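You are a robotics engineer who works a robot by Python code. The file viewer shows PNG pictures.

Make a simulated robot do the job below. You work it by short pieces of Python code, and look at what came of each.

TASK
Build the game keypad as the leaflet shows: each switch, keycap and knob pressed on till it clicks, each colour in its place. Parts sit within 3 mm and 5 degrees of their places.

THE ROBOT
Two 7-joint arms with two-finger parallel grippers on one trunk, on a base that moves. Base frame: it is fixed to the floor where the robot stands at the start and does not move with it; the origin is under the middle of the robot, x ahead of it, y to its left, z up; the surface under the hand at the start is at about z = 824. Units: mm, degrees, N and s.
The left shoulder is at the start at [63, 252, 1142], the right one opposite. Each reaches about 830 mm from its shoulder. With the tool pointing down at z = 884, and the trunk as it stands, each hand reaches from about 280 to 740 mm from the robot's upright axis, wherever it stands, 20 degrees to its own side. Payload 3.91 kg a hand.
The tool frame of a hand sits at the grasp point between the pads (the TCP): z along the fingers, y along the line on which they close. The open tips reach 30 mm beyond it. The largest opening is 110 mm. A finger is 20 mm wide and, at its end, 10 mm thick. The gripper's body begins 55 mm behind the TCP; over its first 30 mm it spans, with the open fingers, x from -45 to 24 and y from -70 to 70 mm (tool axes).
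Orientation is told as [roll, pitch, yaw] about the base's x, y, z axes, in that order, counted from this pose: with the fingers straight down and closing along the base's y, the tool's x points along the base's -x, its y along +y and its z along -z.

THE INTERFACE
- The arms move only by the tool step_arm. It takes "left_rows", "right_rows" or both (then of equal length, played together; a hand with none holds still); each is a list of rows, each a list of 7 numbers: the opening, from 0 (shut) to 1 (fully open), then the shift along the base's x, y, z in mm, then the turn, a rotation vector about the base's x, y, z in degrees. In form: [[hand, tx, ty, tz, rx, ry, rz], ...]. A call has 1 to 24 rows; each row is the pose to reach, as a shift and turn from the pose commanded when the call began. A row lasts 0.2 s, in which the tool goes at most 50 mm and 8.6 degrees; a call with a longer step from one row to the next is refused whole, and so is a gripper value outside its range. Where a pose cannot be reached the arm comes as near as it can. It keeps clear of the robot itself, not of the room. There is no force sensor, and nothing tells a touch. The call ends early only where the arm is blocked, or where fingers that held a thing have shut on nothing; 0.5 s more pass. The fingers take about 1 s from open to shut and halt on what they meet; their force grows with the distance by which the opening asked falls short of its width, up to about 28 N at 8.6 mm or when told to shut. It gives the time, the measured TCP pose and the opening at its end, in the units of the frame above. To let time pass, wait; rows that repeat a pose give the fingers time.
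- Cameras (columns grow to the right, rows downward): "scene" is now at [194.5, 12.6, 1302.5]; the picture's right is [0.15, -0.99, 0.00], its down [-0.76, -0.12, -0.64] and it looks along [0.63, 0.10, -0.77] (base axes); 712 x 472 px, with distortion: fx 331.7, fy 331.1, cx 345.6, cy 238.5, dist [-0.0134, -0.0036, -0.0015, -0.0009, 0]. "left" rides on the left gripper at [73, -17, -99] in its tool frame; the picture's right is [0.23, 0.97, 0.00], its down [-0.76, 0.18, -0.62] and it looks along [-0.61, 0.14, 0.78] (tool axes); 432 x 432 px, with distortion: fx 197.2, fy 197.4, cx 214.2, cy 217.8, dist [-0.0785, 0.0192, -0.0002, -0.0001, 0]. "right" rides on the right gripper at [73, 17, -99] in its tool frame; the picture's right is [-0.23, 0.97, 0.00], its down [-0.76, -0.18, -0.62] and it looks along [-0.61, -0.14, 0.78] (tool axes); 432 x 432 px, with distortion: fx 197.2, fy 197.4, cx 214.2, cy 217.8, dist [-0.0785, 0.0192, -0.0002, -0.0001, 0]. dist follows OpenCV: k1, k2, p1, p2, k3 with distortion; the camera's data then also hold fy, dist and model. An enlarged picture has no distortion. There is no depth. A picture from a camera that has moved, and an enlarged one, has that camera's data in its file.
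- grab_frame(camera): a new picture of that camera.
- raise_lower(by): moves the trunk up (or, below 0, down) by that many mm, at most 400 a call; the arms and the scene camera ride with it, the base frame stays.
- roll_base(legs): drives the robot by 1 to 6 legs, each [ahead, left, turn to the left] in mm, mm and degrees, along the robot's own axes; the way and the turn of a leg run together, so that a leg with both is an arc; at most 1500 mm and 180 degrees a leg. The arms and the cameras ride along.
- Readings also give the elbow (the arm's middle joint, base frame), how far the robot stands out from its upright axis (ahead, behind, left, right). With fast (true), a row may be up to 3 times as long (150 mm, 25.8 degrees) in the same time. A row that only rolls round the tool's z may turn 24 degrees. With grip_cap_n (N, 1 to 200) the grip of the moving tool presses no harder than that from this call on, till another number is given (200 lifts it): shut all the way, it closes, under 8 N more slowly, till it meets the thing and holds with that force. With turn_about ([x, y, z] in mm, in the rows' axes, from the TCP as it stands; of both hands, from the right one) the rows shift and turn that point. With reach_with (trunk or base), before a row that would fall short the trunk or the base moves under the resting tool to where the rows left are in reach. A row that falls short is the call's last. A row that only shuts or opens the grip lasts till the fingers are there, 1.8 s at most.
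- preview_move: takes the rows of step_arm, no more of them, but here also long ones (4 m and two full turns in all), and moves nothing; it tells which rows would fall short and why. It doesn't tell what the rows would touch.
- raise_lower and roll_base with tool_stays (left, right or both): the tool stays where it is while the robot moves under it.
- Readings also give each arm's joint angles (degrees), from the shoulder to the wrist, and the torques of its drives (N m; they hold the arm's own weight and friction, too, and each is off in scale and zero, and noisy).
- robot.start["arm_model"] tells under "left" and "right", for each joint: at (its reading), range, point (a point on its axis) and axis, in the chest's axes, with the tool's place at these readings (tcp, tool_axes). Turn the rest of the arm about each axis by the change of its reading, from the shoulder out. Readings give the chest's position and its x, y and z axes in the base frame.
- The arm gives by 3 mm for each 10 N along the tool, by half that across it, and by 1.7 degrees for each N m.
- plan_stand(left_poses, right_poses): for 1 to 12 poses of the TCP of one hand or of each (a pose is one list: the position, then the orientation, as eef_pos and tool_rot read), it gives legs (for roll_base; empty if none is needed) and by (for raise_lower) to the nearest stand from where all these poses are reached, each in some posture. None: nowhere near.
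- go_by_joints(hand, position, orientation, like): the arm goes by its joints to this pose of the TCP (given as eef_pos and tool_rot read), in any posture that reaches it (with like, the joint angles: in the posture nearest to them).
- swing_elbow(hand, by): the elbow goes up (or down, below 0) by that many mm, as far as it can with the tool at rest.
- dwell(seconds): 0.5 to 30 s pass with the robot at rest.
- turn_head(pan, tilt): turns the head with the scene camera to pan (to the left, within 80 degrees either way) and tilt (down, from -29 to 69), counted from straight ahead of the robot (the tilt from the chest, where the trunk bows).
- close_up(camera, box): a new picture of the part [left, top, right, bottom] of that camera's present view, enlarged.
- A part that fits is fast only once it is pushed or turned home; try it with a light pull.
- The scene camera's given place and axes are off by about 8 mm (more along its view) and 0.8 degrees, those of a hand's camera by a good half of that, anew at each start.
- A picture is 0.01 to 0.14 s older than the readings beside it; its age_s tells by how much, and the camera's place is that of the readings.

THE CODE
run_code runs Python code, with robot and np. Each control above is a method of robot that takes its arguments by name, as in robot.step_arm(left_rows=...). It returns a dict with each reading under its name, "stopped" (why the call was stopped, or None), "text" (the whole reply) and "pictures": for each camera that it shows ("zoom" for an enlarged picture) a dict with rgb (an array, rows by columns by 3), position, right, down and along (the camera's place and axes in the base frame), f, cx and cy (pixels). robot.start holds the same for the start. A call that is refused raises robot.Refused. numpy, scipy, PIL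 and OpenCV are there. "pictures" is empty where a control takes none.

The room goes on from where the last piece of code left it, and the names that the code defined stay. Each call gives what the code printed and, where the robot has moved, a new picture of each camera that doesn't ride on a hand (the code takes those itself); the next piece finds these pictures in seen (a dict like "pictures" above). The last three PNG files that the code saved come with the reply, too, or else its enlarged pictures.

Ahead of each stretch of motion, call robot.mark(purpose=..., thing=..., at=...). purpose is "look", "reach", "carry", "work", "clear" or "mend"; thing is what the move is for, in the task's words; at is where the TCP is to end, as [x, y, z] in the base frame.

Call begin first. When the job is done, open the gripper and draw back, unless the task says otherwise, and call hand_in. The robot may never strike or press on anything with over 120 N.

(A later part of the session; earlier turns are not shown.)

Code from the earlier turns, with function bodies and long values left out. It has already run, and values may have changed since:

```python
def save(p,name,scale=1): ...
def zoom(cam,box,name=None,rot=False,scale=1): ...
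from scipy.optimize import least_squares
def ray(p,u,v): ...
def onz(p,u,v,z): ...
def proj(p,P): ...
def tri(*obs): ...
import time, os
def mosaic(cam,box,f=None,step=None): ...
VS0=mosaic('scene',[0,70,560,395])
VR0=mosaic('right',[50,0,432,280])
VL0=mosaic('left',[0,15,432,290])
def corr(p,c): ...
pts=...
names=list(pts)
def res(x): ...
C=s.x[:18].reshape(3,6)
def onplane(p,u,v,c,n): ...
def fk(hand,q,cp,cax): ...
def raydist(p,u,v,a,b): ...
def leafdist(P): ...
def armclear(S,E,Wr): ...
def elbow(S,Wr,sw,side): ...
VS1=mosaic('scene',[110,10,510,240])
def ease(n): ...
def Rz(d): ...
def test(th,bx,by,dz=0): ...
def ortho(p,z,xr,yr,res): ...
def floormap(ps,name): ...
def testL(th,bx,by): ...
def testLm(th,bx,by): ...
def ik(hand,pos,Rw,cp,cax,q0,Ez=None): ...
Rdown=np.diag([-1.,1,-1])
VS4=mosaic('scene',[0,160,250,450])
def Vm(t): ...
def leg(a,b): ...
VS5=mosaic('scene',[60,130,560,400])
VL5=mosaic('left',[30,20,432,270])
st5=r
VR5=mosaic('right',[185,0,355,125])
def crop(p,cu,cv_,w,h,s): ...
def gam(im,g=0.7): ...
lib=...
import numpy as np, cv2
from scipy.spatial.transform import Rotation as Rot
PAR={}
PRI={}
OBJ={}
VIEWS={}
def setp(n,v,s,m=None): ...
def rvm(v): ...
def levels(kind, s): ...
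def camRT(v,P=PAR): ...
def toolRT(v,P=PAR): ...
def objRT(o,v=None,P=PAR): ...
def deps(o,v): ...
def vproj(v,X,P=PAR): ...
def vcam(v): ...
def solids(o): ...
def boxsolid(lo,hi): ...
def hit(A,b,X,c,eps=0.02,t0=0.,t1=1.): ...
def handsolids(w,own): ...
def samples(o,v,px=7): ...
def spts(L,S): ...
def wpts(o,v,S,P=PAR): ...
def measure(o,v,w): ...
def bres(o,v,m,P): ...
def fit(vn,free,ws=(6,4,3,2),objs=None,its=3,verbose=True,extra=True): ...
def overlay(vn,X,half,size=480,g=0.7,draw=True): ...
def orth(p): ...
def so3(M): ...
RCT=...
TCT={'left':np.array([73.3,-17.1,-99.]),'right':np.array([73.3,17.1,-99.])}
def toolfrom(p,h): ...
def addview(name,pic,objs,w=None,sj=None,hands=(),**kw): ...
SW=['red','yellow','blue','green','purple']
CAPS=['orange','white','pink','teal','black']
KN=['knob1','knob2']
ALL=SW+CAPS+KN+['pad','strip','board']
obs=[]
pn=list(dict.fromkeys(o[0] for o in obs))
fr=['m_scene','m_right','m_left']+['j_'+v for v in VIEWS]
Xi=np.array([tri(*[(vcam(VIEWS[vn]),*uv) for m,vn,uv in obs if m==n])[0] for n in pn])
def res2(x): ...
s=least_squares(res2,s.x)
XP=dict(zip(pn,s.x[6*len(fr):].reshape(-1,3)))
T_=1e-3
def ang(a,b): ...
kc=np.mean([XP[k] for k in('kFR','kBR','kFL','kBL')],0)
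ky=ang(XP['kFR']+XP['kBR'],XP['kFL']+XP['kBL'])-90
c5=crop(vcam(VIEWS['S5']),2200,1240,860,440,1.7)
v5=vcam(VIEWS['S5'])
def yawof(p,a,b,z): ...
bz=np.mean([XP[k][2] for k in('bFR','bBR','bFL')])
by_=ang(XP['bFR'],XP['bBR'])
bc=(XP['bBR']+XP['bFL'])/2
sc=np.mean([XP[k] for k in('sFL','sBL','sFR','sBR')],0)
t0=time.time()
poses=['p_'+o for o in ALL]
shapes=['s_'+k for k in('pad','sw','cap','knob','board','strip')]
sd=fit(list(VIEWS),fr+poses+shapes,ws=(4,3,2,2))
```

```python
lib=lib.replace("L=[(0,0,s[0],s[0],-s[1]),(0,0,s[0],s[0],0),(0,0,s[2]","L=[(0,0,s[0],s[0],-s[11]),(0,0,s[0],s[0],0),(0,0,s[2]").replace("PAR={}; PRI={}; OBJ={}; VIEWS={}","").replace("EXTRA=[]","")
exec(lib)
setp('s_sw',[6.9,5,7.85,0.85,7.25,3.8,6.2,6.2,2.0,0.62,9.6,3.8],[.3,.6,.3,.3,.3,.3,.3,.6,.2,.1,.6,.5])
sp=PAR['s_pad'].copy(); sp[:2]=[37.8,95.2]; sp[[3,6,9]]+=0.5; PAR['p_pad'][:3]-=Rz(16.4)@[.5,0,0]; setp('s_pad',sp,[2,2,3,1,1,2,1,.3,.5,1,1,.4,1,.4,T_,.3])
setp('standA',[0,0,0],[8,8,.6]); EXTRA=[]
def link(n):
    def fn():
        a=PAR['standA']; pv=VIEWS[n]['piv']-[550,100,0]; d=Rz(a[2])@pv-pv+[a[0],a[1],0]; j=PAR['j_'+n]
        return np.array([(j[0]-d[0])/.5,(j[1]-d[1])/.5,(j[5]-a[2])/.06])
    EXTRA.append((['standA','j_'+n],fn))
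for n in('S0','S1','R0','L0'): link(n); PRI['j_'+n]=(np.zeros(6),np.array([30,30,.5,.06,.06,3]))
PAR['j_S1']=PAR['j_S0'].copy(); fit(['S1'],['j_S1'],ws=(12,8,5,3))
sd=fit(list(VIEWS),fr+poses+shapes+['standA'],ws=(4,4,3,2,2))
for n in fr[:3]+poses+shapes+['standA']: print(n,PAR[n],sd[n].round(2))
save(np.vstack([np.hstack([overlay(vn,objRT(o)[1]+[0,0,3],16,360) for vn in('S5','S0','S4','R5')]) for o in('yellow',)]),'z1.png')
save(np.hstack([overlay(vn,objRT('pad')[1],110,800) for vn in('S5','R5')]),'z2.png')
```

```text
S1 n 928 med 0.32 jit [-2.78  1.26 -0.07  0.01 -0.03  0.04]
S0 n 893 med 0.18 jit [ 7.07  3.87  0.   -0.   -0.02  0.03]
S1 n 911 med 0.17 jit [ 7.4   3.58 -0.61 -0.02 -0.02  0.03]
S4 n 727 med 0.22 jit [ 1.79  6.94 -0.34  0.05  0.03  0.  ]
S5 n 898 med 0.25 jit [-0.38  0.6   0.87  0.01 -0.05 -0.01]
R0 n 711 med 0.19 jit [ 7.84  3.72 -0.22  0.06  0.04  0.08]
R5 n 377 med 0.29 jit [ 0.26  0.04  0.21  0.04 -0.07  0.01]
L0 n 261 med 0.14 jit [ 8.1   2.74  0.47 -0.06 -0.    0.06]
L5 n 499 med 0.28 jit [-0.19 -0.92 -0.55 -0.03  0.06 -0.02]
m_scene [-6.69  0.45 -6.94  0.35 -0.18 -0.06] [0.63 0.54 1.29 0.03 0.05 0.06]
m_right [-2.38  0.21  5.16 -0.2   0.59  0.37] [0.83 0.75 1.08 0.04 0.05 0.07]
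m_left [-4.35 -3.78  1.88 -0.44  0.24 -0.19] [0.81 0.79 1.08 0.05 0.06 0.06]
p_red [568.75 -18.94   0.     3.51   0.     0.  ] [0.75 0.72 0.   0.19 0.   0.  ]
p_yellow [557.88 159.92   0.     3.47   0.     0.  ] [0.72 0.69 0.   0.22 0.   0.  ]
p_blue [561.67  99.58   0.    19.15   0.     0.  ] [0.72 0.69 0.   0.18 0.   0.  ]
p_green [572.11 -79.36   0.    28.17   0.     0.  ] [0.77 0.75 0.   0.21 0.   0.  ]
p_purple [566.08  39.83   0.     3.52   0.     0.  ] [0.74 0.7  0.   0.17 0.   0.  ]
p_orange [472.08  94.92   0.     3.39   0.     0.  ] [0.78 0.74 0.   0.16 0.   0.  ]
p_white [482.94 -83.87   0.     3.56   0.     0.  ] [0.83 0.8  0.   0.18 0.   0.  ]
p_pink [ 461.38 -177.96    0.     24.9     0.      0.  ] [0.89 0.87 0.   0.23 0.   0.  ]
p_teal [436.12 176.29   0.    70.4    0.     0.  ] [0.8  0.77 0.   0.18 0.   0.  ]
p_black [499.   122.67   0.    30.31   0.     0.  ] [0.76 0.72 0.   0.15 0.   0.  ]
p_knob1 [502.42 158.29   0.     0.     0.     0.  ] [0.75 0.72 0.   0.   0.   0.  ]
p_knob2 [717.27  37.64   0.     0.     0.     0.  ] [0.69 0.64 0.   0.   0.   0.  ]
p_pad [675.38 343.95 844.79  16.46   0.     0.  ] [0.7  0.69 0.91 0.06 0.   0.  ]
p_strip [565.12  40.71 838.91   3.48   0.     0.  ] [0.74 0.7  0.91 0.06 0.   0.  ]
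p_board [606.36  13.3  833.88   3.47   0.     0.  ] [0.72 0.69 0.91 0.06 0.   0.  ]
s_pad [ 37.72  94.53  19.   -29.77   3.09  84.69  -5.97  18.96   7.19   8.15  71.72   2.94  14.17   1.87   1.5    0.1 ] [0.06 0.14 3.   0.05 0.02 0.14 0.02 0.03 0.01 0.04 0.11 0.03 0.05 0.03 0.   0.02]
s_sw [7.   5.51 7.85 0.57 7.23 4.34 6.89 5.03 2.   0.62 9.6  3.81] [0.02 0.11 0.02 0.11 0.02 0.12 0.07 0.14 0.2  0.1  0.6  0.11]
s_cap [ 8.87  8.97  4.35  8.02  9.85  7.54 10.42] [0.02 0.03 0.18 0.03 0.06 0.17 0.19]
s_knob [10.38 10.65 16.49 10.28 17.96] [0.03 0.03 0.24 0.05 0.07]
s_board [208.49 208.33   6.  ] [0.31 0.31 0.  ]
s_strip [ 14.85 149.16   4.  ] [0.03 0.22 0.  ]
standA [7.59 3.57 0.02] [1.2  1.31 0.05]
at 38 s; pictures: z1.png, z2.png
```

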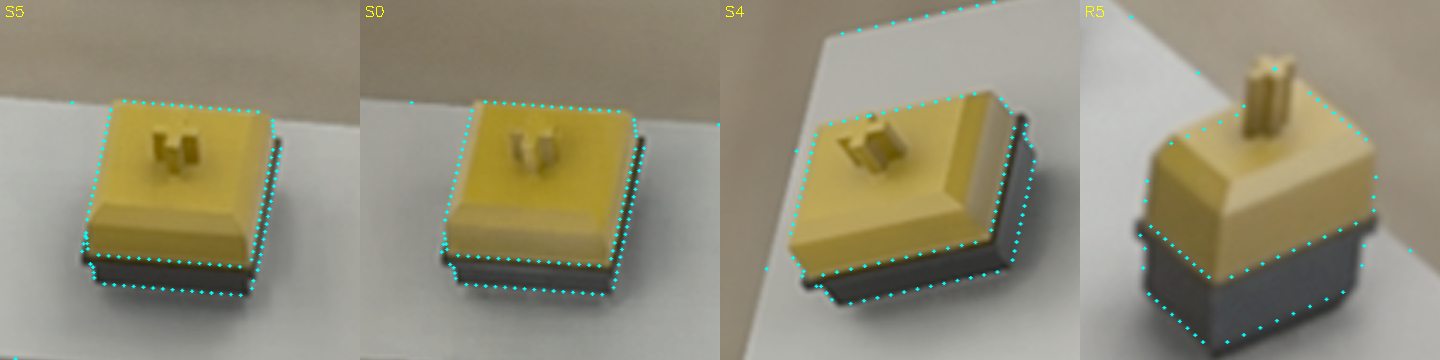

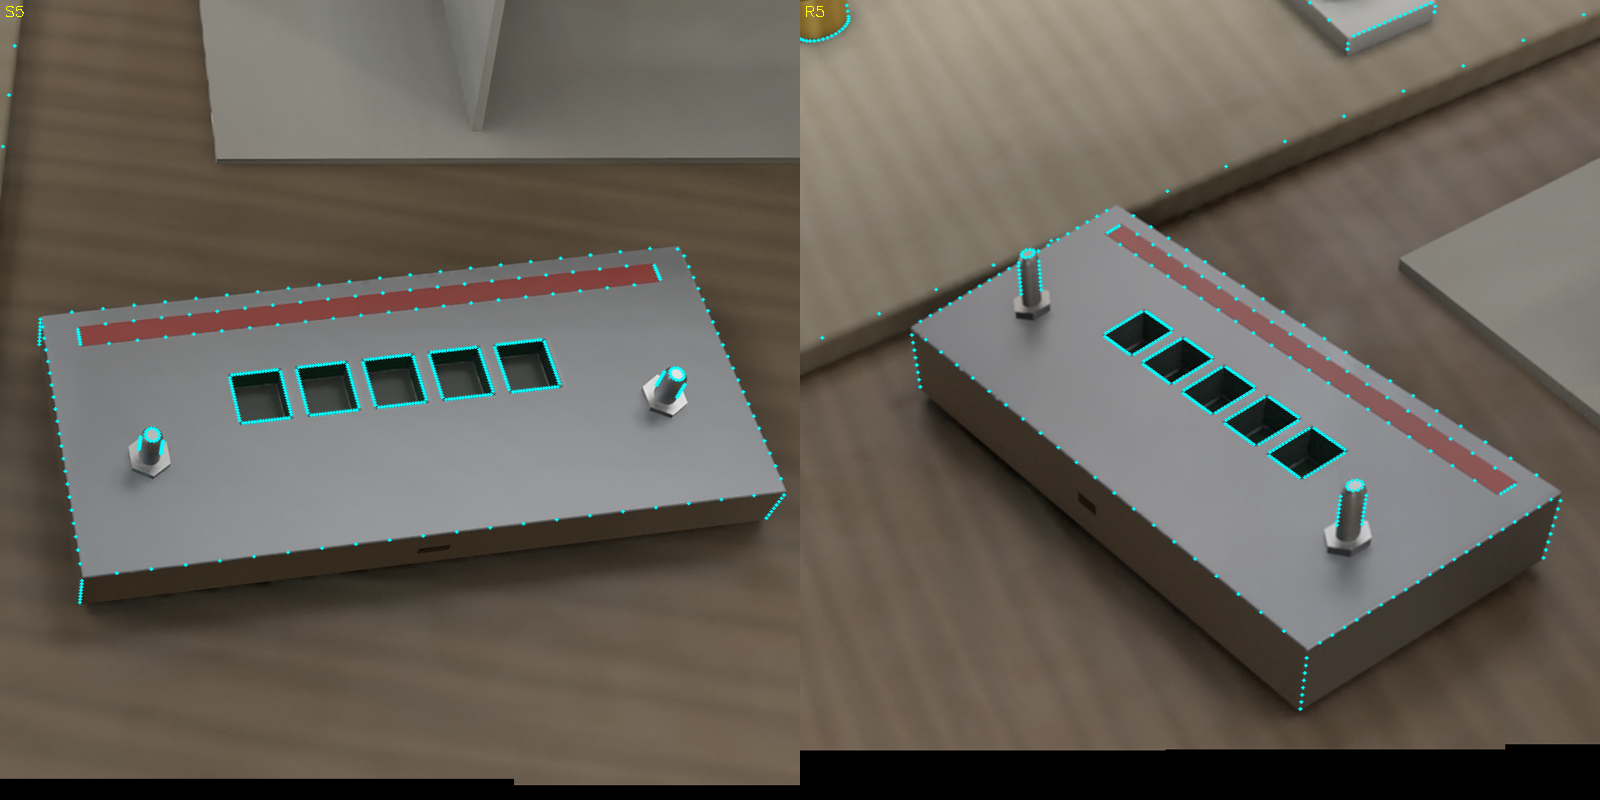

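```python
PRI['s_pad'][0][7]=19.05; PRI['s_pad'][1][7]=0.015; PRI['s_strip'][0][1]=150; PRI['s_strip'][1][1]=0.15
sd=fit(list(VIEWS),fr+poses+shapes+['standA'],ws=(3,2,2))
for n in fr[:3]+poses+shapes+['standA']: print(n,PAR[n])
def fingerov(vn,sg,size=600,half=20,tv=None,w=None,zc=20):
    v=VIEWS[vn]; tv=VIEWS[tv or vn]; R,t=toolRT(tv); w=w or tv['w']; X=t+R@[0,sg*(w/2+3),zc]
    im=overlay(vn,X,half,size,g=0.55,draw=False); c=vproj(v,X)[0]; Rc,tc=camRT(v); s=size/(2*half*v['pic']['f']/((X-tc)@Rc[:,2]))
    for sg_ in ((sg,) if sg else (1,-1)):
      for a,b in [((-10,0,30),(10,0,30)),((10,0,30),(10,0,0)),((-10,0,30),(-10,0,0)),((10,0,30),(10,10,30))]:
        for k in np.linspace(0,1,21):
            q=np.array(a)*(1-k)+np.array(b)*k; p=(vproj(v,t+R@[q[0],sg_*(w/2+q[1]),q[2]])[0]-c)*s+size/2
            cv2.circle(im,(int(p[0]*16),int(p[1]*16)),20,(255,255,0),-1,cv2.LINE_AA,4)
    return im
save(np.vstack([np.hstack([fingerov(vn,-1),fingerov(vn,1)]) for vn in('L0','R0')]),'z1.png')
```

```text
S0 n 895 med 0.18 jit [ 5.83  4.02  0.12 -0.   -0.02  0.01]
S1 n 909 med 0.17 jit [ 5.46  3.51 -0.83 -0.02 -0.02  0.01]
S4 n 728 med 0.22 jit [ 2.25  6.23 -0.1   0.05  0.03 -0.01]
S5 n 893 med 0.26 jit [-0.64  0.46  1.03  0.   -0.05 -0.02]
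R0 n 713 med 0.20 jit [ 6.41  3.46 -0.61  0.05  0.04  0.05]
R5 n 377 med 0.28 jit [ 0.14  0.45  0.39  0.04 -0.07 -0.  ]
L0 n 261 med 0.14 jit [ 7.3   2.93  0.44 -0.05 -0.01  0.05]
L5 n 486 med 0.27 jit [ 0.22 -1.15 -0.49 -0.03  0.05 -0.04]
m_scene [-6.36  0.06 -9.25  0.35 -0.17 -0.05]
m_right [-2.76  1.64  3.67 -0.19  0.59  0.37]
m_left [-3.33 -3.15  0.26 -0.45  0.23 -0.19]
p_red [567.98 -19.65   0.     3.48   0.     0.  ]
p_yellow [557.15 159.98   0.     3.45   0.     0.  ]
p_blue [560.93  99.37   0.    19.11   0.     0.  ]
p_green [571.34 -80.34   0.    28.13   0.     0.  ]
p_purple [565.33  39.37   0.     3.5    0.     0.  ]
p_orange [470.96  94.73   0.     3.37   0.     0.  ]
p_white [481.79 -84.83   0.     3.53   0.     0.  ]
p_pink [ 460.09 -179.32    0.     24.88    0.      0.  ]
p_teal [434.87 176.47   0.    70.38   0.     0.  ]
p_black [498.   122.59   0.    30.29   0.     0.  ]
p_knob1 [501.43 158.38   0.     0.     0.     0.  ]
p_knob2 [717.19  37.1    0.     0.     0.     0.  ]
p_pad [675.24 344.75 844.93  16.43   0.     0.  ]
p_strip [564.37  40.25 839.03   3.45   0.     0.  ]
p_board [605.77  12.7  833.99   3.44   0.     0.  ]
s_pad [ 37.88  94.94  19.   -29.9    3.1   85.05  -5.99  19.04   7.22   8.18  72.03   2.95  14.24   1.88   1.5    0.1 ]
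s_sw [7.03 5.55 7.88 0.56 7.25 4.36 6.83 5.15 2.   0.62 9.6  3.84]
s_cap [ 8.91  9.    4.4   8.05  9.89  7.55 10.47]
s_knob [10.42 10.73 16.47 10.34 18.01]
s_board [209.38 209.22   6.  ]
s_strip [ 14.92 149.8    4.  ]
standA [ 6.24  3.47 -0.  ]
at 38 s; pictures: z1.png
```

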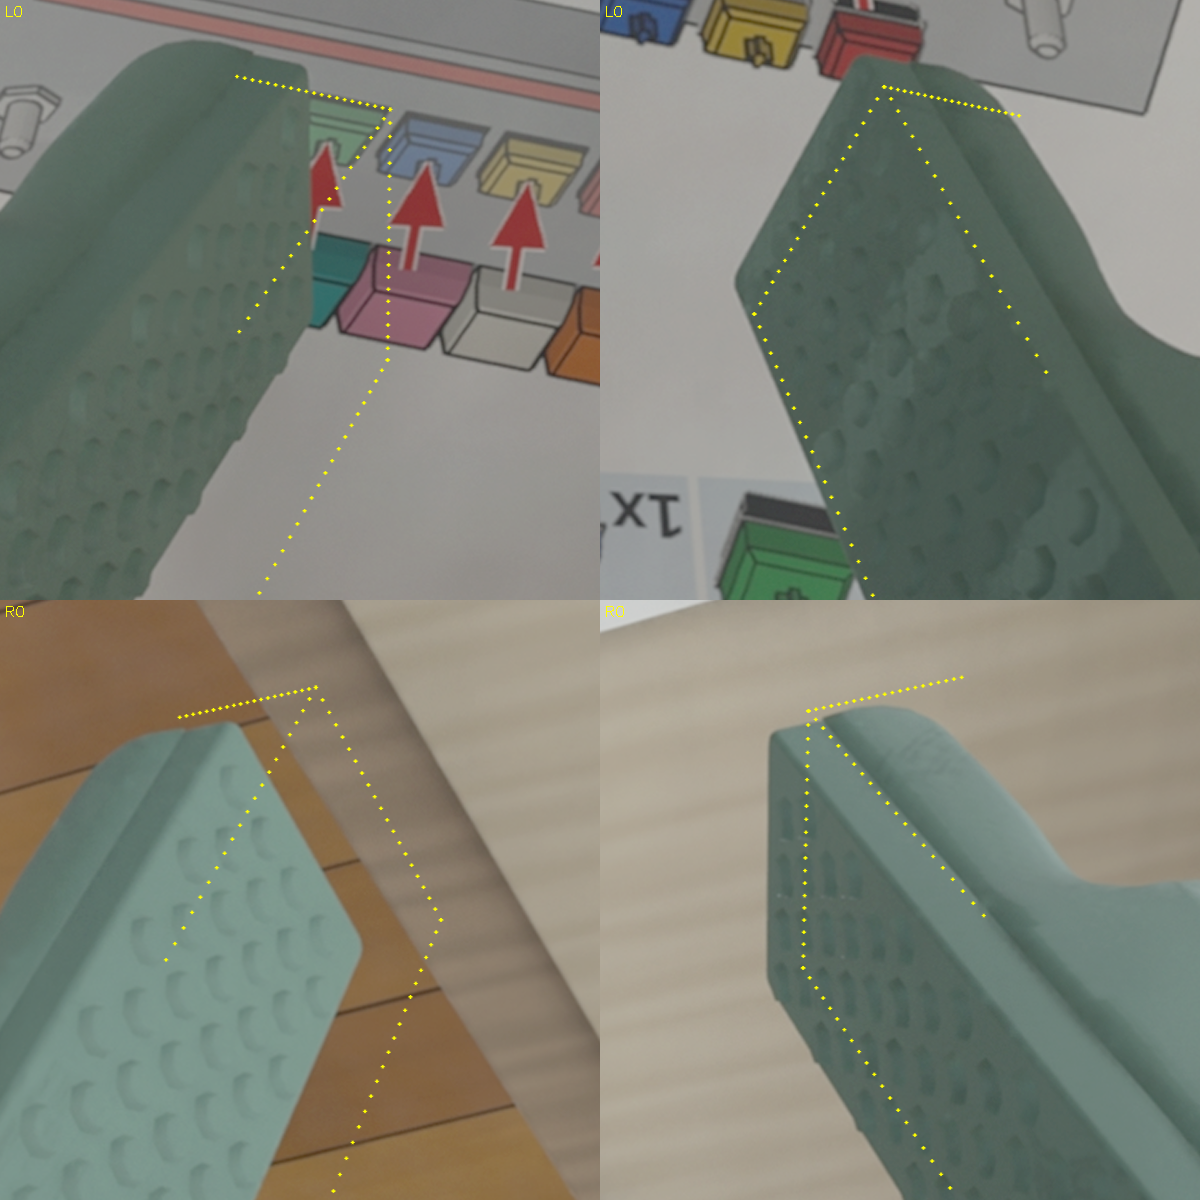

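```python
FO=[]
for vn,sg,pp in [('L0',-1,[(307,66),(313,322)]),('L0',1,[(258,52),(133,280)]),('R0',-1,[(236,120),(365,347)]),('R0',1,[(170,134),(167,378)])]:
    v=VIEWS[vn]; R,t=toolRT(v); X=t+R@[0,sg*58,20]; c=vproj(v,X)[0]; Rc,tc=camRT(v); s_=600/(40*v['pic']['f']/((X-tc)@Rc[:,2]))
    for x,p in zip((10,-10),pp): FO.append((vn,sg,x,110.,c+(np.array(p)-300)/s_))
for vn,h in(('L0','left'),('R0','right')):
    keep=PAR['m_'+h].copy()
    for so in (0.05,0.5,5):
        def f(x):
            PAR['m_'+h][:3]=x[:3]; R,t=toolRT(VIEWS[vn])
            return np.r_[np.concatenate([vproj(VIEWS[vn],t+R@[xx*x[4],sg*(w/2+x[3]),30])[0]-uv for n,sg,xx,w,uv in FO if n==vn]),(x[3]-.4)/so,(x[4]-1)/.01]
        s_=least_squares(f,np.r_[keep[:3],0.4,1]); print(h,so,s_.x,s_.fun.round(1))
    PAR['m_'+h]=keep
```

```text
left 0.05 [ 0.17 -1.17  4.24  0.41  0.98] [ 0.8 -1.4 -0.2 -1.1  0.6  0.6 -1.4  2.2  0.2 -2. ]
left 0.5 [ 0.17 -0.96  2.77  0.98  0.99] [ 0.8 -1.2 -0.2 -1.3  0.5  0.8 -1.3  2.   1.2 -1.3]
left 5 [ 0.17 -0.57  0.06  2.04  1.  ] [ 0.8 -0.7 -0.3 -1.8  0.4  1.1 -1.   1.7  0.3 -0. ]
right 0.05 [ 1.31 -0.39  6.3   0.41  0.97] [-0.1 -1.1 -0.  -1.6 -0.2 -1.   0.4  3.6  0.3 -3.4]
right 0.5 [ 1.34 -0.02  3.87  1.38  0.98] [-0.  -0.8 -0.3 -1.9 -0.1 -0.6  0.4  3.2  2.  -2.3]
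right 5 [ 1.39  0.68 -0.78  3.21  1.  ] [ 0.2 -0.2 -0.8 -2.5 -0.   0.1  0.5  2.4  0.6 -0.1]
at 38 s; pictures: none, as the robot has not moved
```

```python
setp('fing',[0.4,1.0],[0.3,0.01])
def fingres():
    out=[]
    for n,sg,xx,w,uv in FO:
        R,t=toolRT(VIEWS[n]); out.append((vproj(VIEWS[n],t+R@[xx*PAR['fing'][1],sg*(w/2+PAR['fing'][0]),30])[0]-uv)/1.5)
    return np.concatenate(out)
EXTRA.append((['m_left','m_right','fing'],fingres))
EXTRA[:4]=[]
for n in VIEWS: PRI['j_'+n]=(np.zeros(6),np.array([8,8,1.5,.1,.1,.4]) if n[1] in '014' else np.array([2,2,1.5,.1,.1,.1]))
PRI['j_L5'][1][:3]=1
sd=fit(list(VIEWS),fr+poses+shapes+['fing'],ws=(3,2,2))
for n in fr[:3]+['p_red','p_pad','p_strip','p_board','fing']: print(n,PAR[n])
tgt=np.array([*PAR['p_red'][:2],985.])
q,c_=ik('left',tgt,Rz(93.5)@Rdown,st5['chest position'],st5['chest axes'],[100,45,-70,90,80,-90,-30],1130); print(q,c_)
robot.mark(purpose='reach',thing='red switch',at=[float(tgt[0]),float(tgt[1]),875])
r=robot.go_by_joints(hand='left',position=tgt.tolist(),orientation=[0,0,93.5],like=q.tolist()); print(r['text'])
```

```text
S0 n 902 med 0.18 jit [-3.46  5.14 -0.09 -0.01 -0.02  0.03]
S1 n 913 med 0.16 jit [-3.36  5.31  0.21  0.01 -0.02  0.03]
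S4 n 743 med 0.22 jit [-4.64  1.92 -0.66  0.04  0.01  0.01]
S5 n 899 med 0.25 jit [-0.58  0.28  0.83  0.02 -0.07 -0.01]
R0 n 734 med 0.20 jit [ 1.18 -0.19  0.44  0.    0.04  0.08]
R5 n 378 med 0.27 jit [ 0.92  2.06  0.74  0.05 -0.   -0.  ]
L0 n 261 med 0.13 jit [ 1.08 -0.37  0.27 -0.05  0.02  0.09]
L5 n 483 med 0.28 jit [ 0.18 -1.04 -0.78  0.01  0.06  0.02]
m_scene [-5.62 -2.68 -5.96  0.36 -0.1   0.05]
m_right [ 1.38 -0.2   4.85 -0.2   0.55  0.5 ]
m_left [ 0.42 -0.86  2.86 -0.41  0.13 -0.05]
p_red [563.16 -19.29   0.     3.43   0.     0.  ]
p_pad [671.1  345.13 843.76  16.34   0.     0.  ]
p_strip [559.65  40.65 837.84   3.36   0.     0.  ]
p_board [601.05  13.01 832.8    3.34   0.     0.  ]
fing [0.95 0.98]
[111.29  60.69 -77.34  99.42  88.89 -98.52 -40.65] 0.0003906814053176745
t: 41.6
left_eef_pos: [563.4, -17.7, 985.1]
left_tool_rot: [-0.1, 0.2, 93.6]
left_width: 110.3
left_joint angles: [108.7, 60.2, -73.8, 99.4, 87.7, -100.1, -40.6]
left_joint torques: [15.02, 1.47, 8.84, 0.22, -0.09, -0.15, 0.16]
left_elbow: [799.2, -215.6, 1123.3]
right_eef_pos: [812.0, 639.0, 965.2]
right_tool_rot: [0.3, 61.8, 82.7]
right_width: 110.0
right_joint angles: [81.2, 95.0, -72.7, 118.5, -29.3, 60.3, -94.6]
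right_joint torques: [5.45, 6.03, 8.21, 1.05, 0.71, 0.1, 0.32]
right_elbow: [1121.8, 863.9, 1147.6]
trunk travel left (down, up): [-404.0, 110.0]
robot x, y, heading: [1117.1, 273.1, 172.6]
stands out: [579.0, 289.0, 600.0, 650.0]
chest position: [1069.5, 280.0, 1149.7]
chest axes: [[-0.8877, 0.1168, -0.4453], [-0.1304, -0.9915, 0.0], [-0.4415, 0.0581, 0.8954]]
head pan, tilt: [16.9, 48.0]
at 42 s; pictures: scene
```

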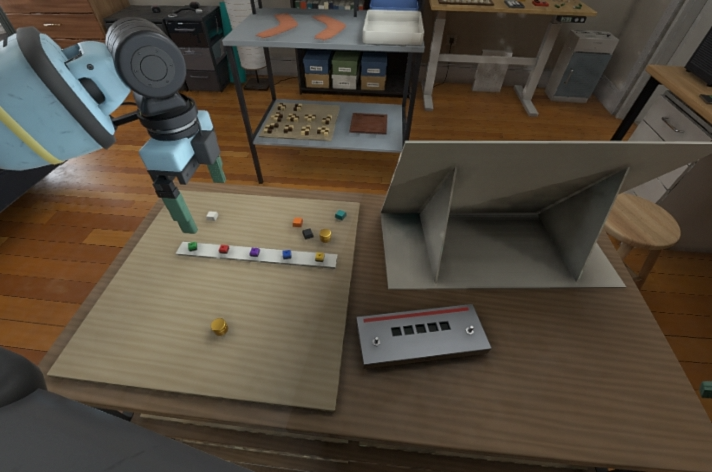

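```python
CMD=dict(p=tgt.copy(),R=Rz(93.5),g=1.0); state=r
addview('L6',mosaic('left',[20,60,432,275]),ALL,110,sj=[1,1,1,.1,.1,.1])
fit(['L6'],['j_L6'],ws=(16,10,6,3))
sd=fit(list(VIEWS),fr+['j_L6']+poses+shapes+['fing'],ws=(3,2,2))
for n in fr[:3]+['p_red','p_pad','p_strip','p_board','fing','s_sw']: print(n,PAR[n])
print('tool',toolRT(VIEWS['L6'])[1],VIEWS['L6']['piv'])
def padpt(x,y,z=0): R,t=objRT('pad'); return t+R@[x,y,z]
def hole(i): s=PAR['s_pad']; return padpt(s[6],s[7]*(2-i))
def shaft(sg): s=PAR['s_pad']; return padpt(s[9],sg*s[10])
for n,yaw in [('red',93.5),('pink',115),('teal',70),('teal',160),('white',93),('knob2',106),('kL',106)]:
    p=shaft(1) if n=='kL' else PAR['p_'+n]
    rows=[[0.3,*map(float,np.array(pp)-CMD['p']),0,0,yy-93.5] for pp,yy in [([660,200,920],106),([*hole(0)[:2],872],106),([660,200,920],106),([*p[:2],900],yaw),([*p[:2],862],yaw),([*p[:2],900],yaw),([660,200,920],106),([*hole(0)[:2],872],106)]]
    print(n,robot.preview_move(left_rows=rows)['text'][:200])
save(VIEWS['L6']['pic'],'z1.png',0.45)
save(np.hstack([overlay('L6',objRT(o)[1]+[0,0,3],16,480) for o in('green','red','blue')]),'z2.png')
```

```text
L6 n 664 med 0.30 jit [ 0.78  1.34 -0.41  0.05  0.06  0.01]
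S0 n 882 med 0.18 jit [-3.89  4.31 -0.13 -0.01 -0.02  0.03]
S1 n 894 med 0.17 jit [-3.83  4.49  0.24  0.02 -0.02  0.03]
S4 n 728 med 0.22 jit [-4.71  1.25 -0.56  0.04 -0.    0.01]
S5 n 892 med 0.27 jit [-0.69  0.13  0.77  0.02 -0.07 -0.01]
R0 n 728 med 0.21 jit [ 0.83 -0.67  0.56  0.    0.04  0.08]
R5 n 378 med 0.26 jit [0.58 1.74 0.86 0.04 0.   0.01]
L0 n 265 med 0.14 jit [ 0.67 -0.82  0.47 -0.05  0.04  0.09]
L5 n 484 med 0.30 jit [-0.07 -1.56 -0.67 -0.    0.04  0.02]
L6 n 628 med 0.20 jit [ 0.43  0.78 -0.31  0.04  0.02  0.  ]
m_scene [-5.84 -2.91 -5.91  0.35 -0.11  0.04]
m_right [ 1.37 -0.23  4.97 -0.2   0.56  0.49]
m_left [ 0.41 -0.94  2.99 -0.44  0.13 -0.06]
p_red [562.91 -19.77   0.     3.42   0.     0.  ]
p_pad [670.81 344.7  843.79  16.35   0.     0.  ]
p_strip [559.4   40.19 837.85   3.36   0.     0.  ]
p_board [600.77  12.55 832.82   3.35   0.     0.  ]
fing [0.91 0.98]
s_sw [7.03 5.49 7.84 0.68 7.31 4.43 6.13 5.98 2.   0.62 9.6  3.78]
tool [562.62 -17.48 985.2 ] [562.19 -18.26 985.52]
red every row is in reach
pink every row is in reach
teal every row is in reach
teal every row is in reach
white every row is in reach
knob2 every row is in reach
kL every row is in reach
at 42 s; pictures: scene, z1.png, z2.png
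```

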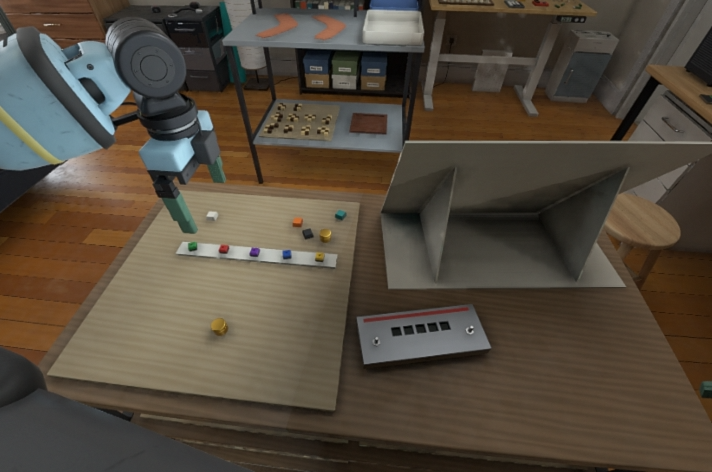

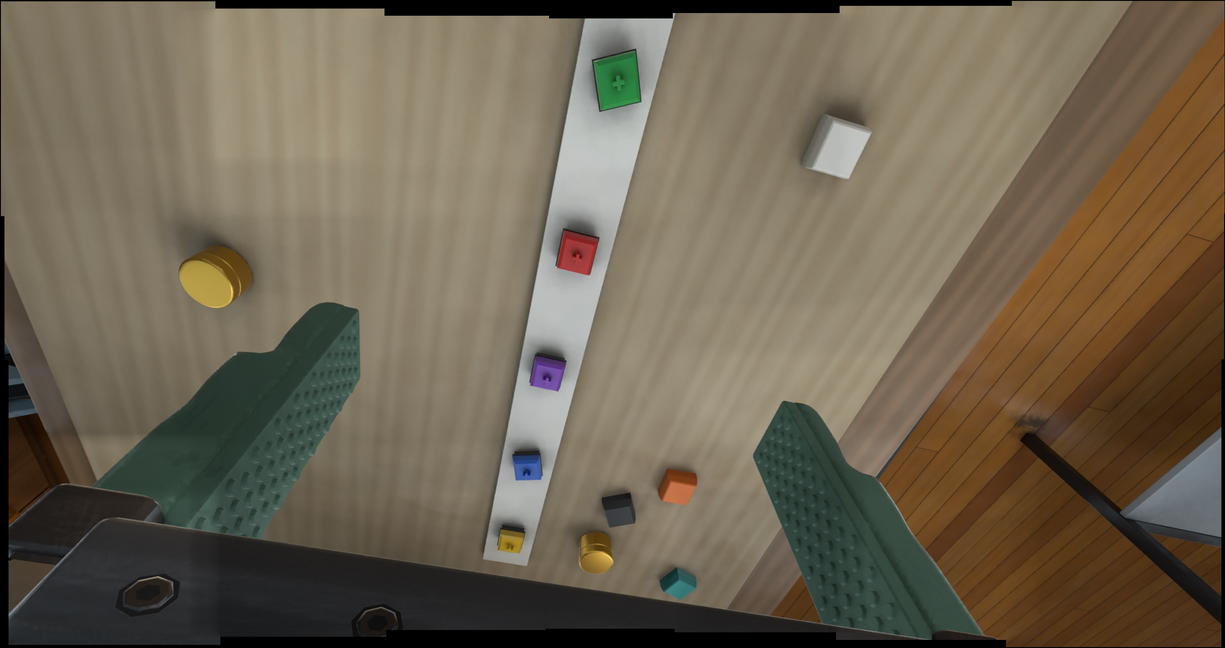

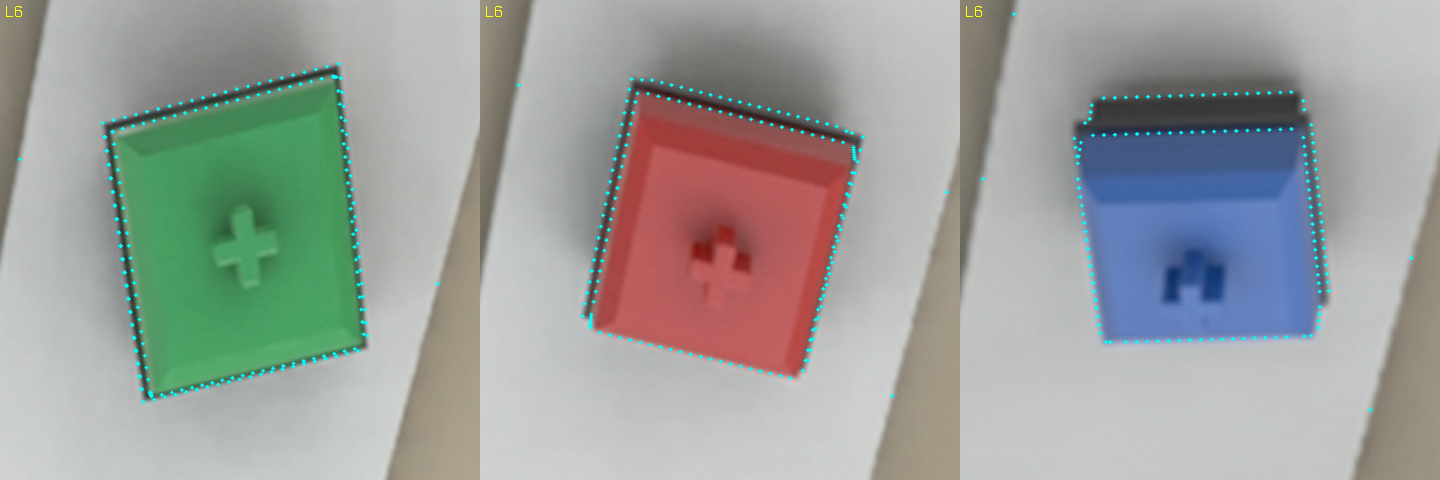

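```python
def send(P,Rs,G,**kw):
    global state
    for k in range(0,len(P),24):
        rows=[[float(np.clip(g,0,1)),*map(float,p-CMD['p']),*map(float,Rot.from_matrix(R@CMD['R'].T).as_rotvec(degrees=True))] for p,R,g in zip(P[k:k+24],Rs[k:k+24],G[k:k+24])]
        r=robot.step_arm(left_rows=rows,**kw); state=r; e=min(k+24,len(P))-1
        CMD.update(p=np.array(P[e],float),R=Rs[e],g=G[e])
        odd=[l for l in r['text'].split('\n') if not l.startswith(('t:','left_','right_','trunk travel','robot x','stands out','chest ','head pan','left joints allow','right joints allow'))]
        if r['stopped'] or odd:
            print('!!',r['stopped'],odd)
            if 'commanded pose is now' in r['text']: CMD.update(p=np.array(r['left_eef_pos'],float),R=Rot.from_euler('xyz',r['left_tool_rot'],degrees=True).as_matrix())
            if r['stopped'] or 'short' in r['text']: show(); raise RuntimeError('stopped')
    return r
def show():
    r=state; P,_=fk('left',r['left_joint angles'],r['chest position'],r['chest axes'])
    print('t',r['t'],'cmd',CMD['p'],'eef',r['left_eef_pos'],r['left_tool_rot'],'w',r['left_width'],'tau',r['left_joint torques'],'elbow',r['left_elbow'],'leaflet gap %.0f'%armclear(P[1],P[3],P[5]))
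def path(pts,yaw=None,w=None,v=200,R=None,gspan=(0,0.8),rspan=(0,0.9),nmin=2,rad=25,**kw):
    """smooth way through pts (corners rounded), turning and setting the opening on the way"""
    Q=[CMD['p']]+[np.array(p,float) for p in pts]; D=[Q[0]]
    for a,b,c in zip(Q,Q[1:],Q[2:]):
        la,lc=np.linalg.norm(a-b),np.linalg.norm(c-b); A=b+(a-b)/la*min(rad,la*.5); B=b+(c-b)/lc*min(rad,lc*.5)
        D+=[(1-t)**2*A+2*t*(1-t)*b+t*t*B for t in np.linspace(0,1,9)]
    D=np.array(D+[Q[-1]]); L=np.r_[0,np.cumsum(np.linalg.norm(np.diff(D,axis=0),axis=1))]
    Rt=R if R is not None else (CMD['R'] if yaw is None else Rz(yaw)); rv=Rot.from_matrix(Rt@CMD['R'].T).as_rotvec(degrees=True)
    g1=CMD['g'] if w is None else w/110
    n=int(max(nmin,np.ceil(L[-1]*1.571/(v*.2)),np.ceil(np.sqrt(L[-1])/1.6),np.ceil(np.linalg.norm(rv)/(rspan[1]-rspan[0])/7.5)))
    s=ease(n); t=np.arange(1,n+1)/n
    P=np.stack([np.interp(s*L[-1],L,D[:,k]) for k in range(3)],1)
    fr_=np.clip((t-rspan[0])/(rspan[1]-rspan[0]),0,1); fg=np.clip((t-gspan[0])/(gspan[1]-gspan[0]),0,1)
    r=send(P,[rvm(rv*f)@CMD['R'] for f in fr_],[CMD['g']+(g1-CMD['g'])*f for f in fg],**kw); show(); return r
def grip(w,n=1,**kw):
    r=send([CMD['p']]*n,[CMD['R']]*n,[w/110]*n,**kw); show(); return r
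off=toolRT(VIEWS['L6'])[1]-CMD['p']; print(off)
g=objRT('red')[1]+[0,0,31]
path([g+[0,0,13]-off*0.5],w=30)
NV=[7]
def lview(objs,box=(150,120,280,250),**kw):
    n='L%d'%NV[0]; NV[0]+=1
    addview(n,mosaic('left',list(box)),objs,state['left_width'],sj=[1,1,1,.1,.1,.1],tool=n,cmd=CMD['p'].copy(),cmdR=CMD['R'].copy(),st=state,**kw); return n
def oview(cam,ln,objs,X,**kw):
    n=cam[0].upper()+ln[1:]; p=robot.grab_frame(camera=cam)['pictures'][cam]; u,v=proj(corr(p,PAR['m_'+cam]),X)[0]
    box=kw.pop('box',None) or ([u-59,v-39,u+59,v+39] if cam=='scene' else [u-34,v-34,u+34,v+34])
    Rt,tt=toolRT(VIEWS[ln]); addview(n,mosaic(cam,box),objs,110,sj=[2,2,1.5,.1,.1,.1],hands=[(Rt,tt,VIEWS[ln]['w'],False)],tool=ln,**kw); return n
n=lview(ALL,box=(60,30,400,275)); fit([n],['j_'+n],ws=(24,14,8,4,3))
m=oview('scene',n,ALL,g); fit([m],['j_'+m],ws=(10,6,3,2))
Rt,tt=toolRT(VIEWS[n]); print('red in tool',Rt.T@(objRT('red')[1]-tt),'tool',tt,Rot.from_matrix(Rt@Rdown).as_euler('xyz',degrees=True))
save(np.hstack([fingerov(n,0,750,30,w=None,zc=30),fingerov(m,0,750,35,tv=n,zc=30)]),'z1.png')
```

```text
[-0.54  1.81  0.2 ]
t 43.3 cmd [563.18 -20.68 887.24] eef [563.5, -20.5, 886.8] [-0.2, 0.3, 93.6] w 29.9 tau [14.11, 2.91, 9.23, 0.26, -0.04, 0.04, 0.05] elbow [801.6, -214.2, 1091.1] leaflet gap 255
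L7 n 499 med 0.37 jit [-0.54  0.94 -0.27 -0.04  0.04 -0.01]
S7 n 104 med 0.10 jit [-0.07  0.23  0.32  0.03  0.01  0.01]
red in tool [ 0.4   0.33 43.44] tool [563.02 -19.18 886.78] [-0.24  0.25 93.51]
at 43 s; pictures: scene, z1.png
```

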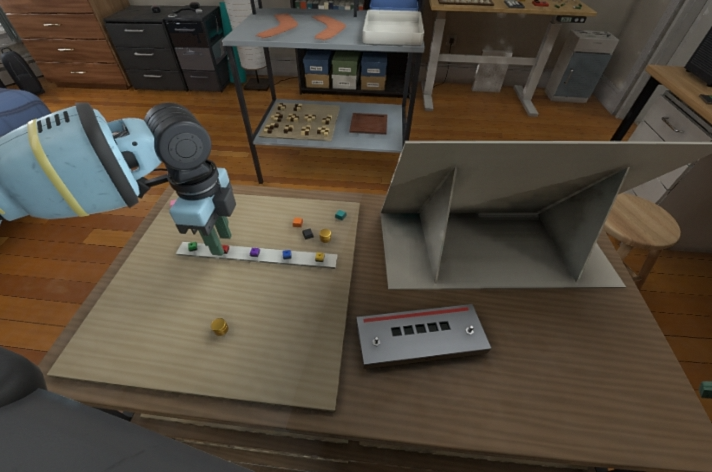

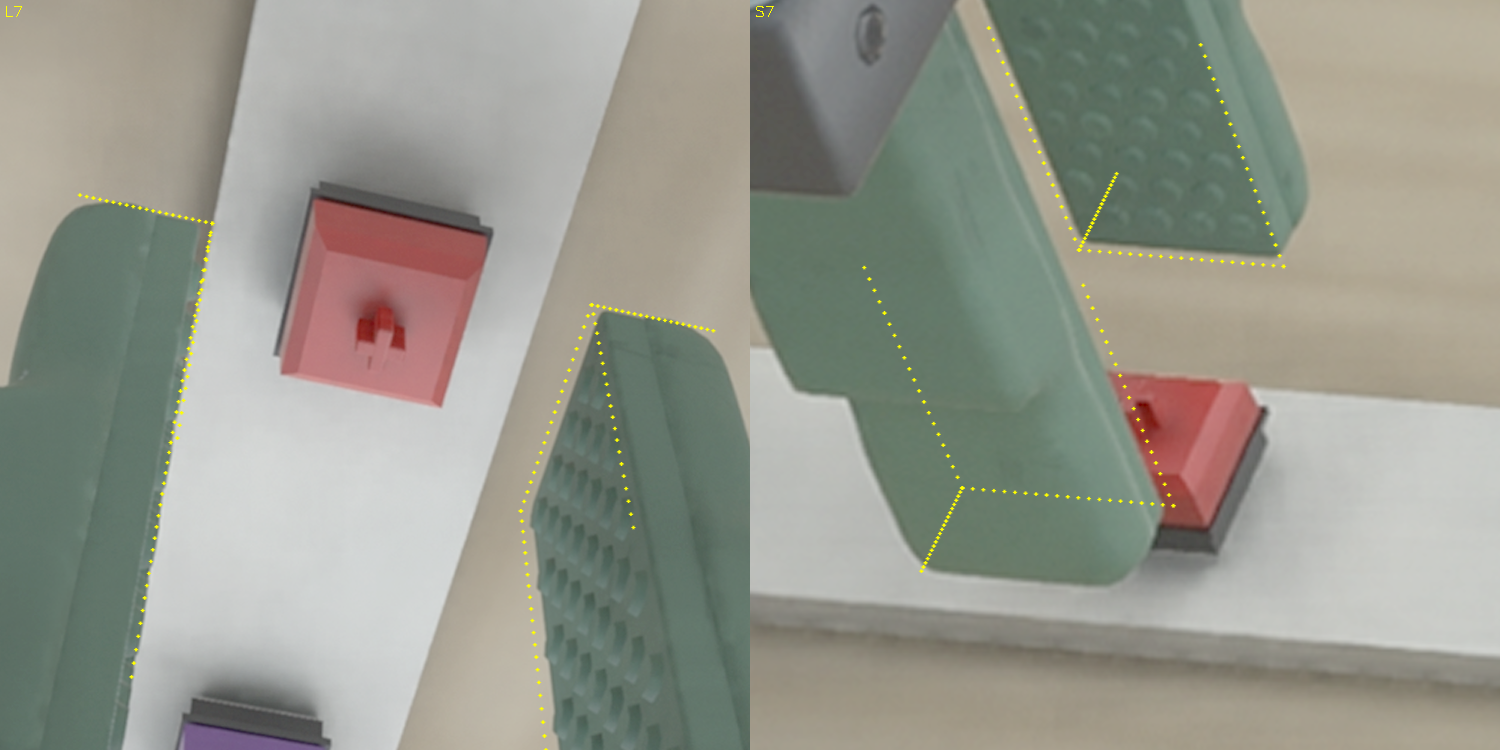

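```python
def allj(): return ['j_'+v for v in VIEWS]
sd=fit(list(VIEWS),fr[:3]+allj()+poses+shapes+['fing'],ws=(3,2,2),verbose=False)
for k in ['m_left','s_sw','fing','p_pad','p_strip']: print(k,PAR[k])
Rt,tt=toolRT(VIEWS['L7']); d=objRT('red')[1]-(tt+Rt@[0,0,31.0]); print(d)
path([CMD['p']+d],nmin=3)
grip(0)
def hold(o,z):
    OBJ[o+'_h']=dict(kind=OBJ[o]['kind'],par='tool'); setp('p_'+o+'_h',[0,0,z,0,180,0],[1.5,.6,1.5,1.5 if OBJ[o]['kind']!='knob' else T_,1,1]); return o+'_h'
H=hold('red',31)
n=lview([H,'strip','purple'],box=(175,125,245,250)); fit([n],['j_'+n],objs=['strip','purple'],ws=(14,8,4,3)); sd=fit([n],['p_'+H],objs=[H],ws=(10,6,4,3)); print(PAR['p_'+H],sd)
Rt,tt=toolRT(VIEWS[n]); save(np.hstack([overlay(n,tt+Rt@[0,0,29],16,700),overlay(n,tt+Rt@[0,0,29],16,700,draw=False)]),'z1.png')
```

```text
m_left [ 0.37 -0.93  3.04 -0.43  0.15 -0.05]
s_sw [7.03 5.67 7.82 0.51 7.32 4.23 6.13 5.79 2.   0.62 9.6  3.94]
fing [0.89 0.98]
p_pad [670.9  344.46 843.8   16.36   0.     0.  ]
p_strip [559.54  39.94 837.86   3.37   0.     0.  ]
[ -0.24  -0.43 -12.3 ]
t 44.5 cmd [562.93 -21.11 874.94] eef [563.5, -21.2, 874.5] [-0.2, 0.3, 93.6] w 29.9 tau [14.95, 4.02, 9.34, 0.97, 0.04, -0.1, 0.11] elbow [802.2, -215.7, 1086.9] leaflet gap 255
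t 45.3 cmd [562.93 -21.11 874.94] eef [563.6, -21.2, 874.7] [-0.2, 0.3, 93.6] w 13.6 tau [14.38, 3.47, 9.11, 0.53, 0.03, -0.1, 0.1] elbow [802.2, -215.7, 1086.9] leaflet gap 255
L8 n 23 med 0.31 jit [-0.08  0.56  0.63  0.03 -0.05  0.16]
L8 n 40 med 0.20 jit [-0.08  0.56  0.63  0.03 -0.05  0.16]
[  0.12   0.    30.86  -0.34 179.89   0.1 ] {'p_red_h': array([0.12, 0.6 , 0.21, 0.74, 0.93, 0.93])}
at 45 s; pictures: scene, z1.png
```

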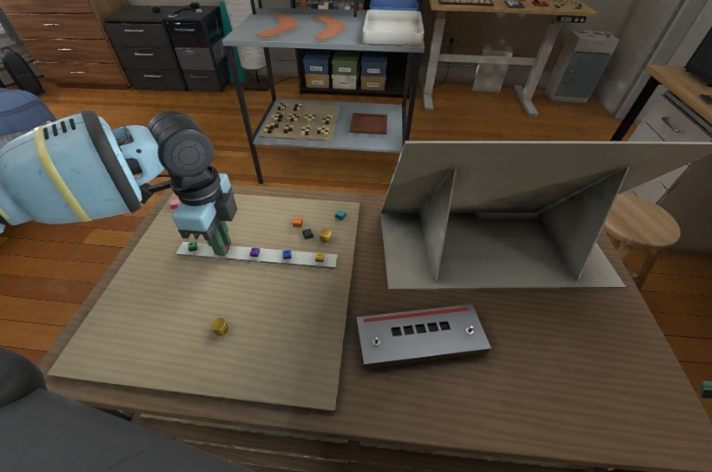

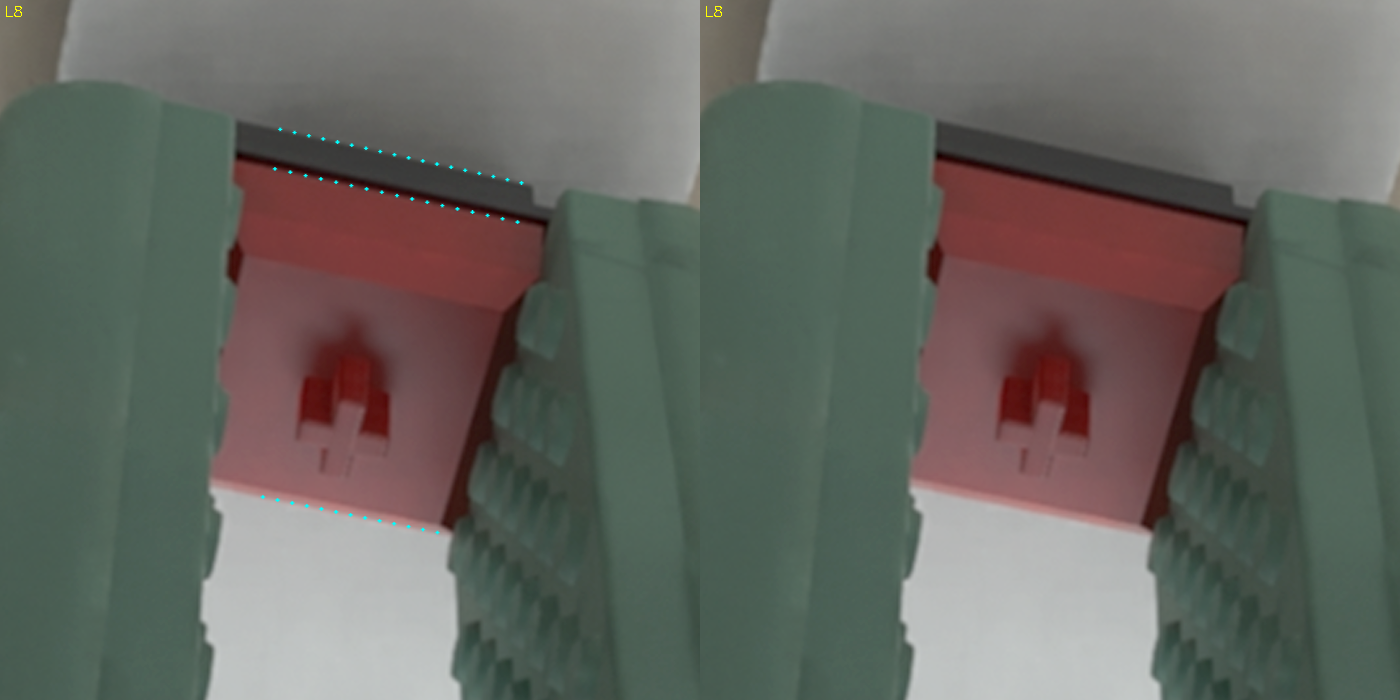

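```python
lib=lib.replace("        ok&=keep\n","""        if kind=='sw' and np.linalg.norm(c)/v['pic']['f']<0.19:
            keep|=(S[:,0]>=7)&(abs(Xl[:,:2]).max(1)>0.9); keep|=(S[:,0]==6)&(S[:,1]==6)
        ok&=keep
""").replace("eps=-0.3 if own else -1.5","eps=-0.05 if own else -1.2").replace("w/2-0.3","w/2+0.2").replace("-w/2+0.3","-w/2-0.2").replace("*px,0.5)","*px,0.4)").replace("def samples(o,v,px=7)","def samples(o,v,px=5)")
exec(lib)
topc=tri((vcam(VIEWS['S5']),1045/.5,41/.5),(vcam(VIEWS['S0']),469/.4,114/.4)); botc=onz(vcam(VIEWS['S5']),972/.5,254/.5,830); print(topc,botc)
LA=botc; LU=topc[0]-LA
PADYAW=PAR['p_pad'][3]+90
tg=hole(0)+[0,0,31+5.7+8]; print(tg)
robot.mark(purpose='carry',thing='red switch',at=(hole(0)+[0,0,31]).tolist())
p0=CMD['p']; path([[p0[0],p0[1],925],[678,215,925],[tg[0],tg[1]-1,920],tg-[0,1,0]],yaw=PADYAW,rspan=(0.2,0.85),rad=60)
n=lview([H,'pad'],box=(130,0,300,250)); fit([n],['j_'+n],objs=['pad'],ws=(24,14,8,4,3)); sd=fit([n],['p_'+H],objs=[H],ws=(6,4,3)); print(PAR['p_'+H],sd)
Rt,tt=toolRT(VIEWS[n]); m=oview('right',n,[H,'pad'],hole(0)); fit([m],['j_'+m],objs=['pad'],ws=(10,6,3,2)); k=oview('scene',n,[H,'pad'],hole(1)); fit([k],['j_'+k],objs=['pad'],ws=(10,6,3,2))
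save(np.hstack([overlay(n,tt+Rt@[0,0,34],25,520),overlay(m,tt+Rt@[0,0,34],25,520),overlay(k,tt+Rt@[0,0,34],25,520)]),'z1.png'); save(VIEWS[n]['pic'],'z2.png',0.5)
```

```text
(array([ 546.82,  281.62, 1088.57]), [0.6144815911789379, 0.6144815911787737]) [402.96 258.25 830.  ]
[654.42 379.33 888.5 ]
t 49.4 cmd [654.42 378.33 888.5 ] eef [653.4, 378.2, 888.9] [0.0, 0.1, 106.4] w 13.6 tau [17.62, -2.14, 8.78, 1.13, 0.05, 0.0, 0.07] elbow [696.3, 73.3, 1064.1] leaflet gap 63
L9 n 407 med 0.22 jit [-0.66  0.76  0.49  0.15  0.01  0.02]
L9 n 143 med 0.49 jit [-0.66  0.76  0.49  0.15  0.01  0.02]
[  0.67   0.05  29.81   1.2  176.62  -0.34] {'p_red_h': array([0.09, 0.07, 0.16, 0.63, 0.43, 0.92])}
R9 n 189 med 0.26 jit [ 0.49  0.91  0.91  0.07 -0.04 -0.02]
S9 n 69 med 0.34 jit [-0.13 -0.26 -0.05  0.02  0.02 -0.07]
at 49 s; pictures: scene, z1.png, z2.png
```

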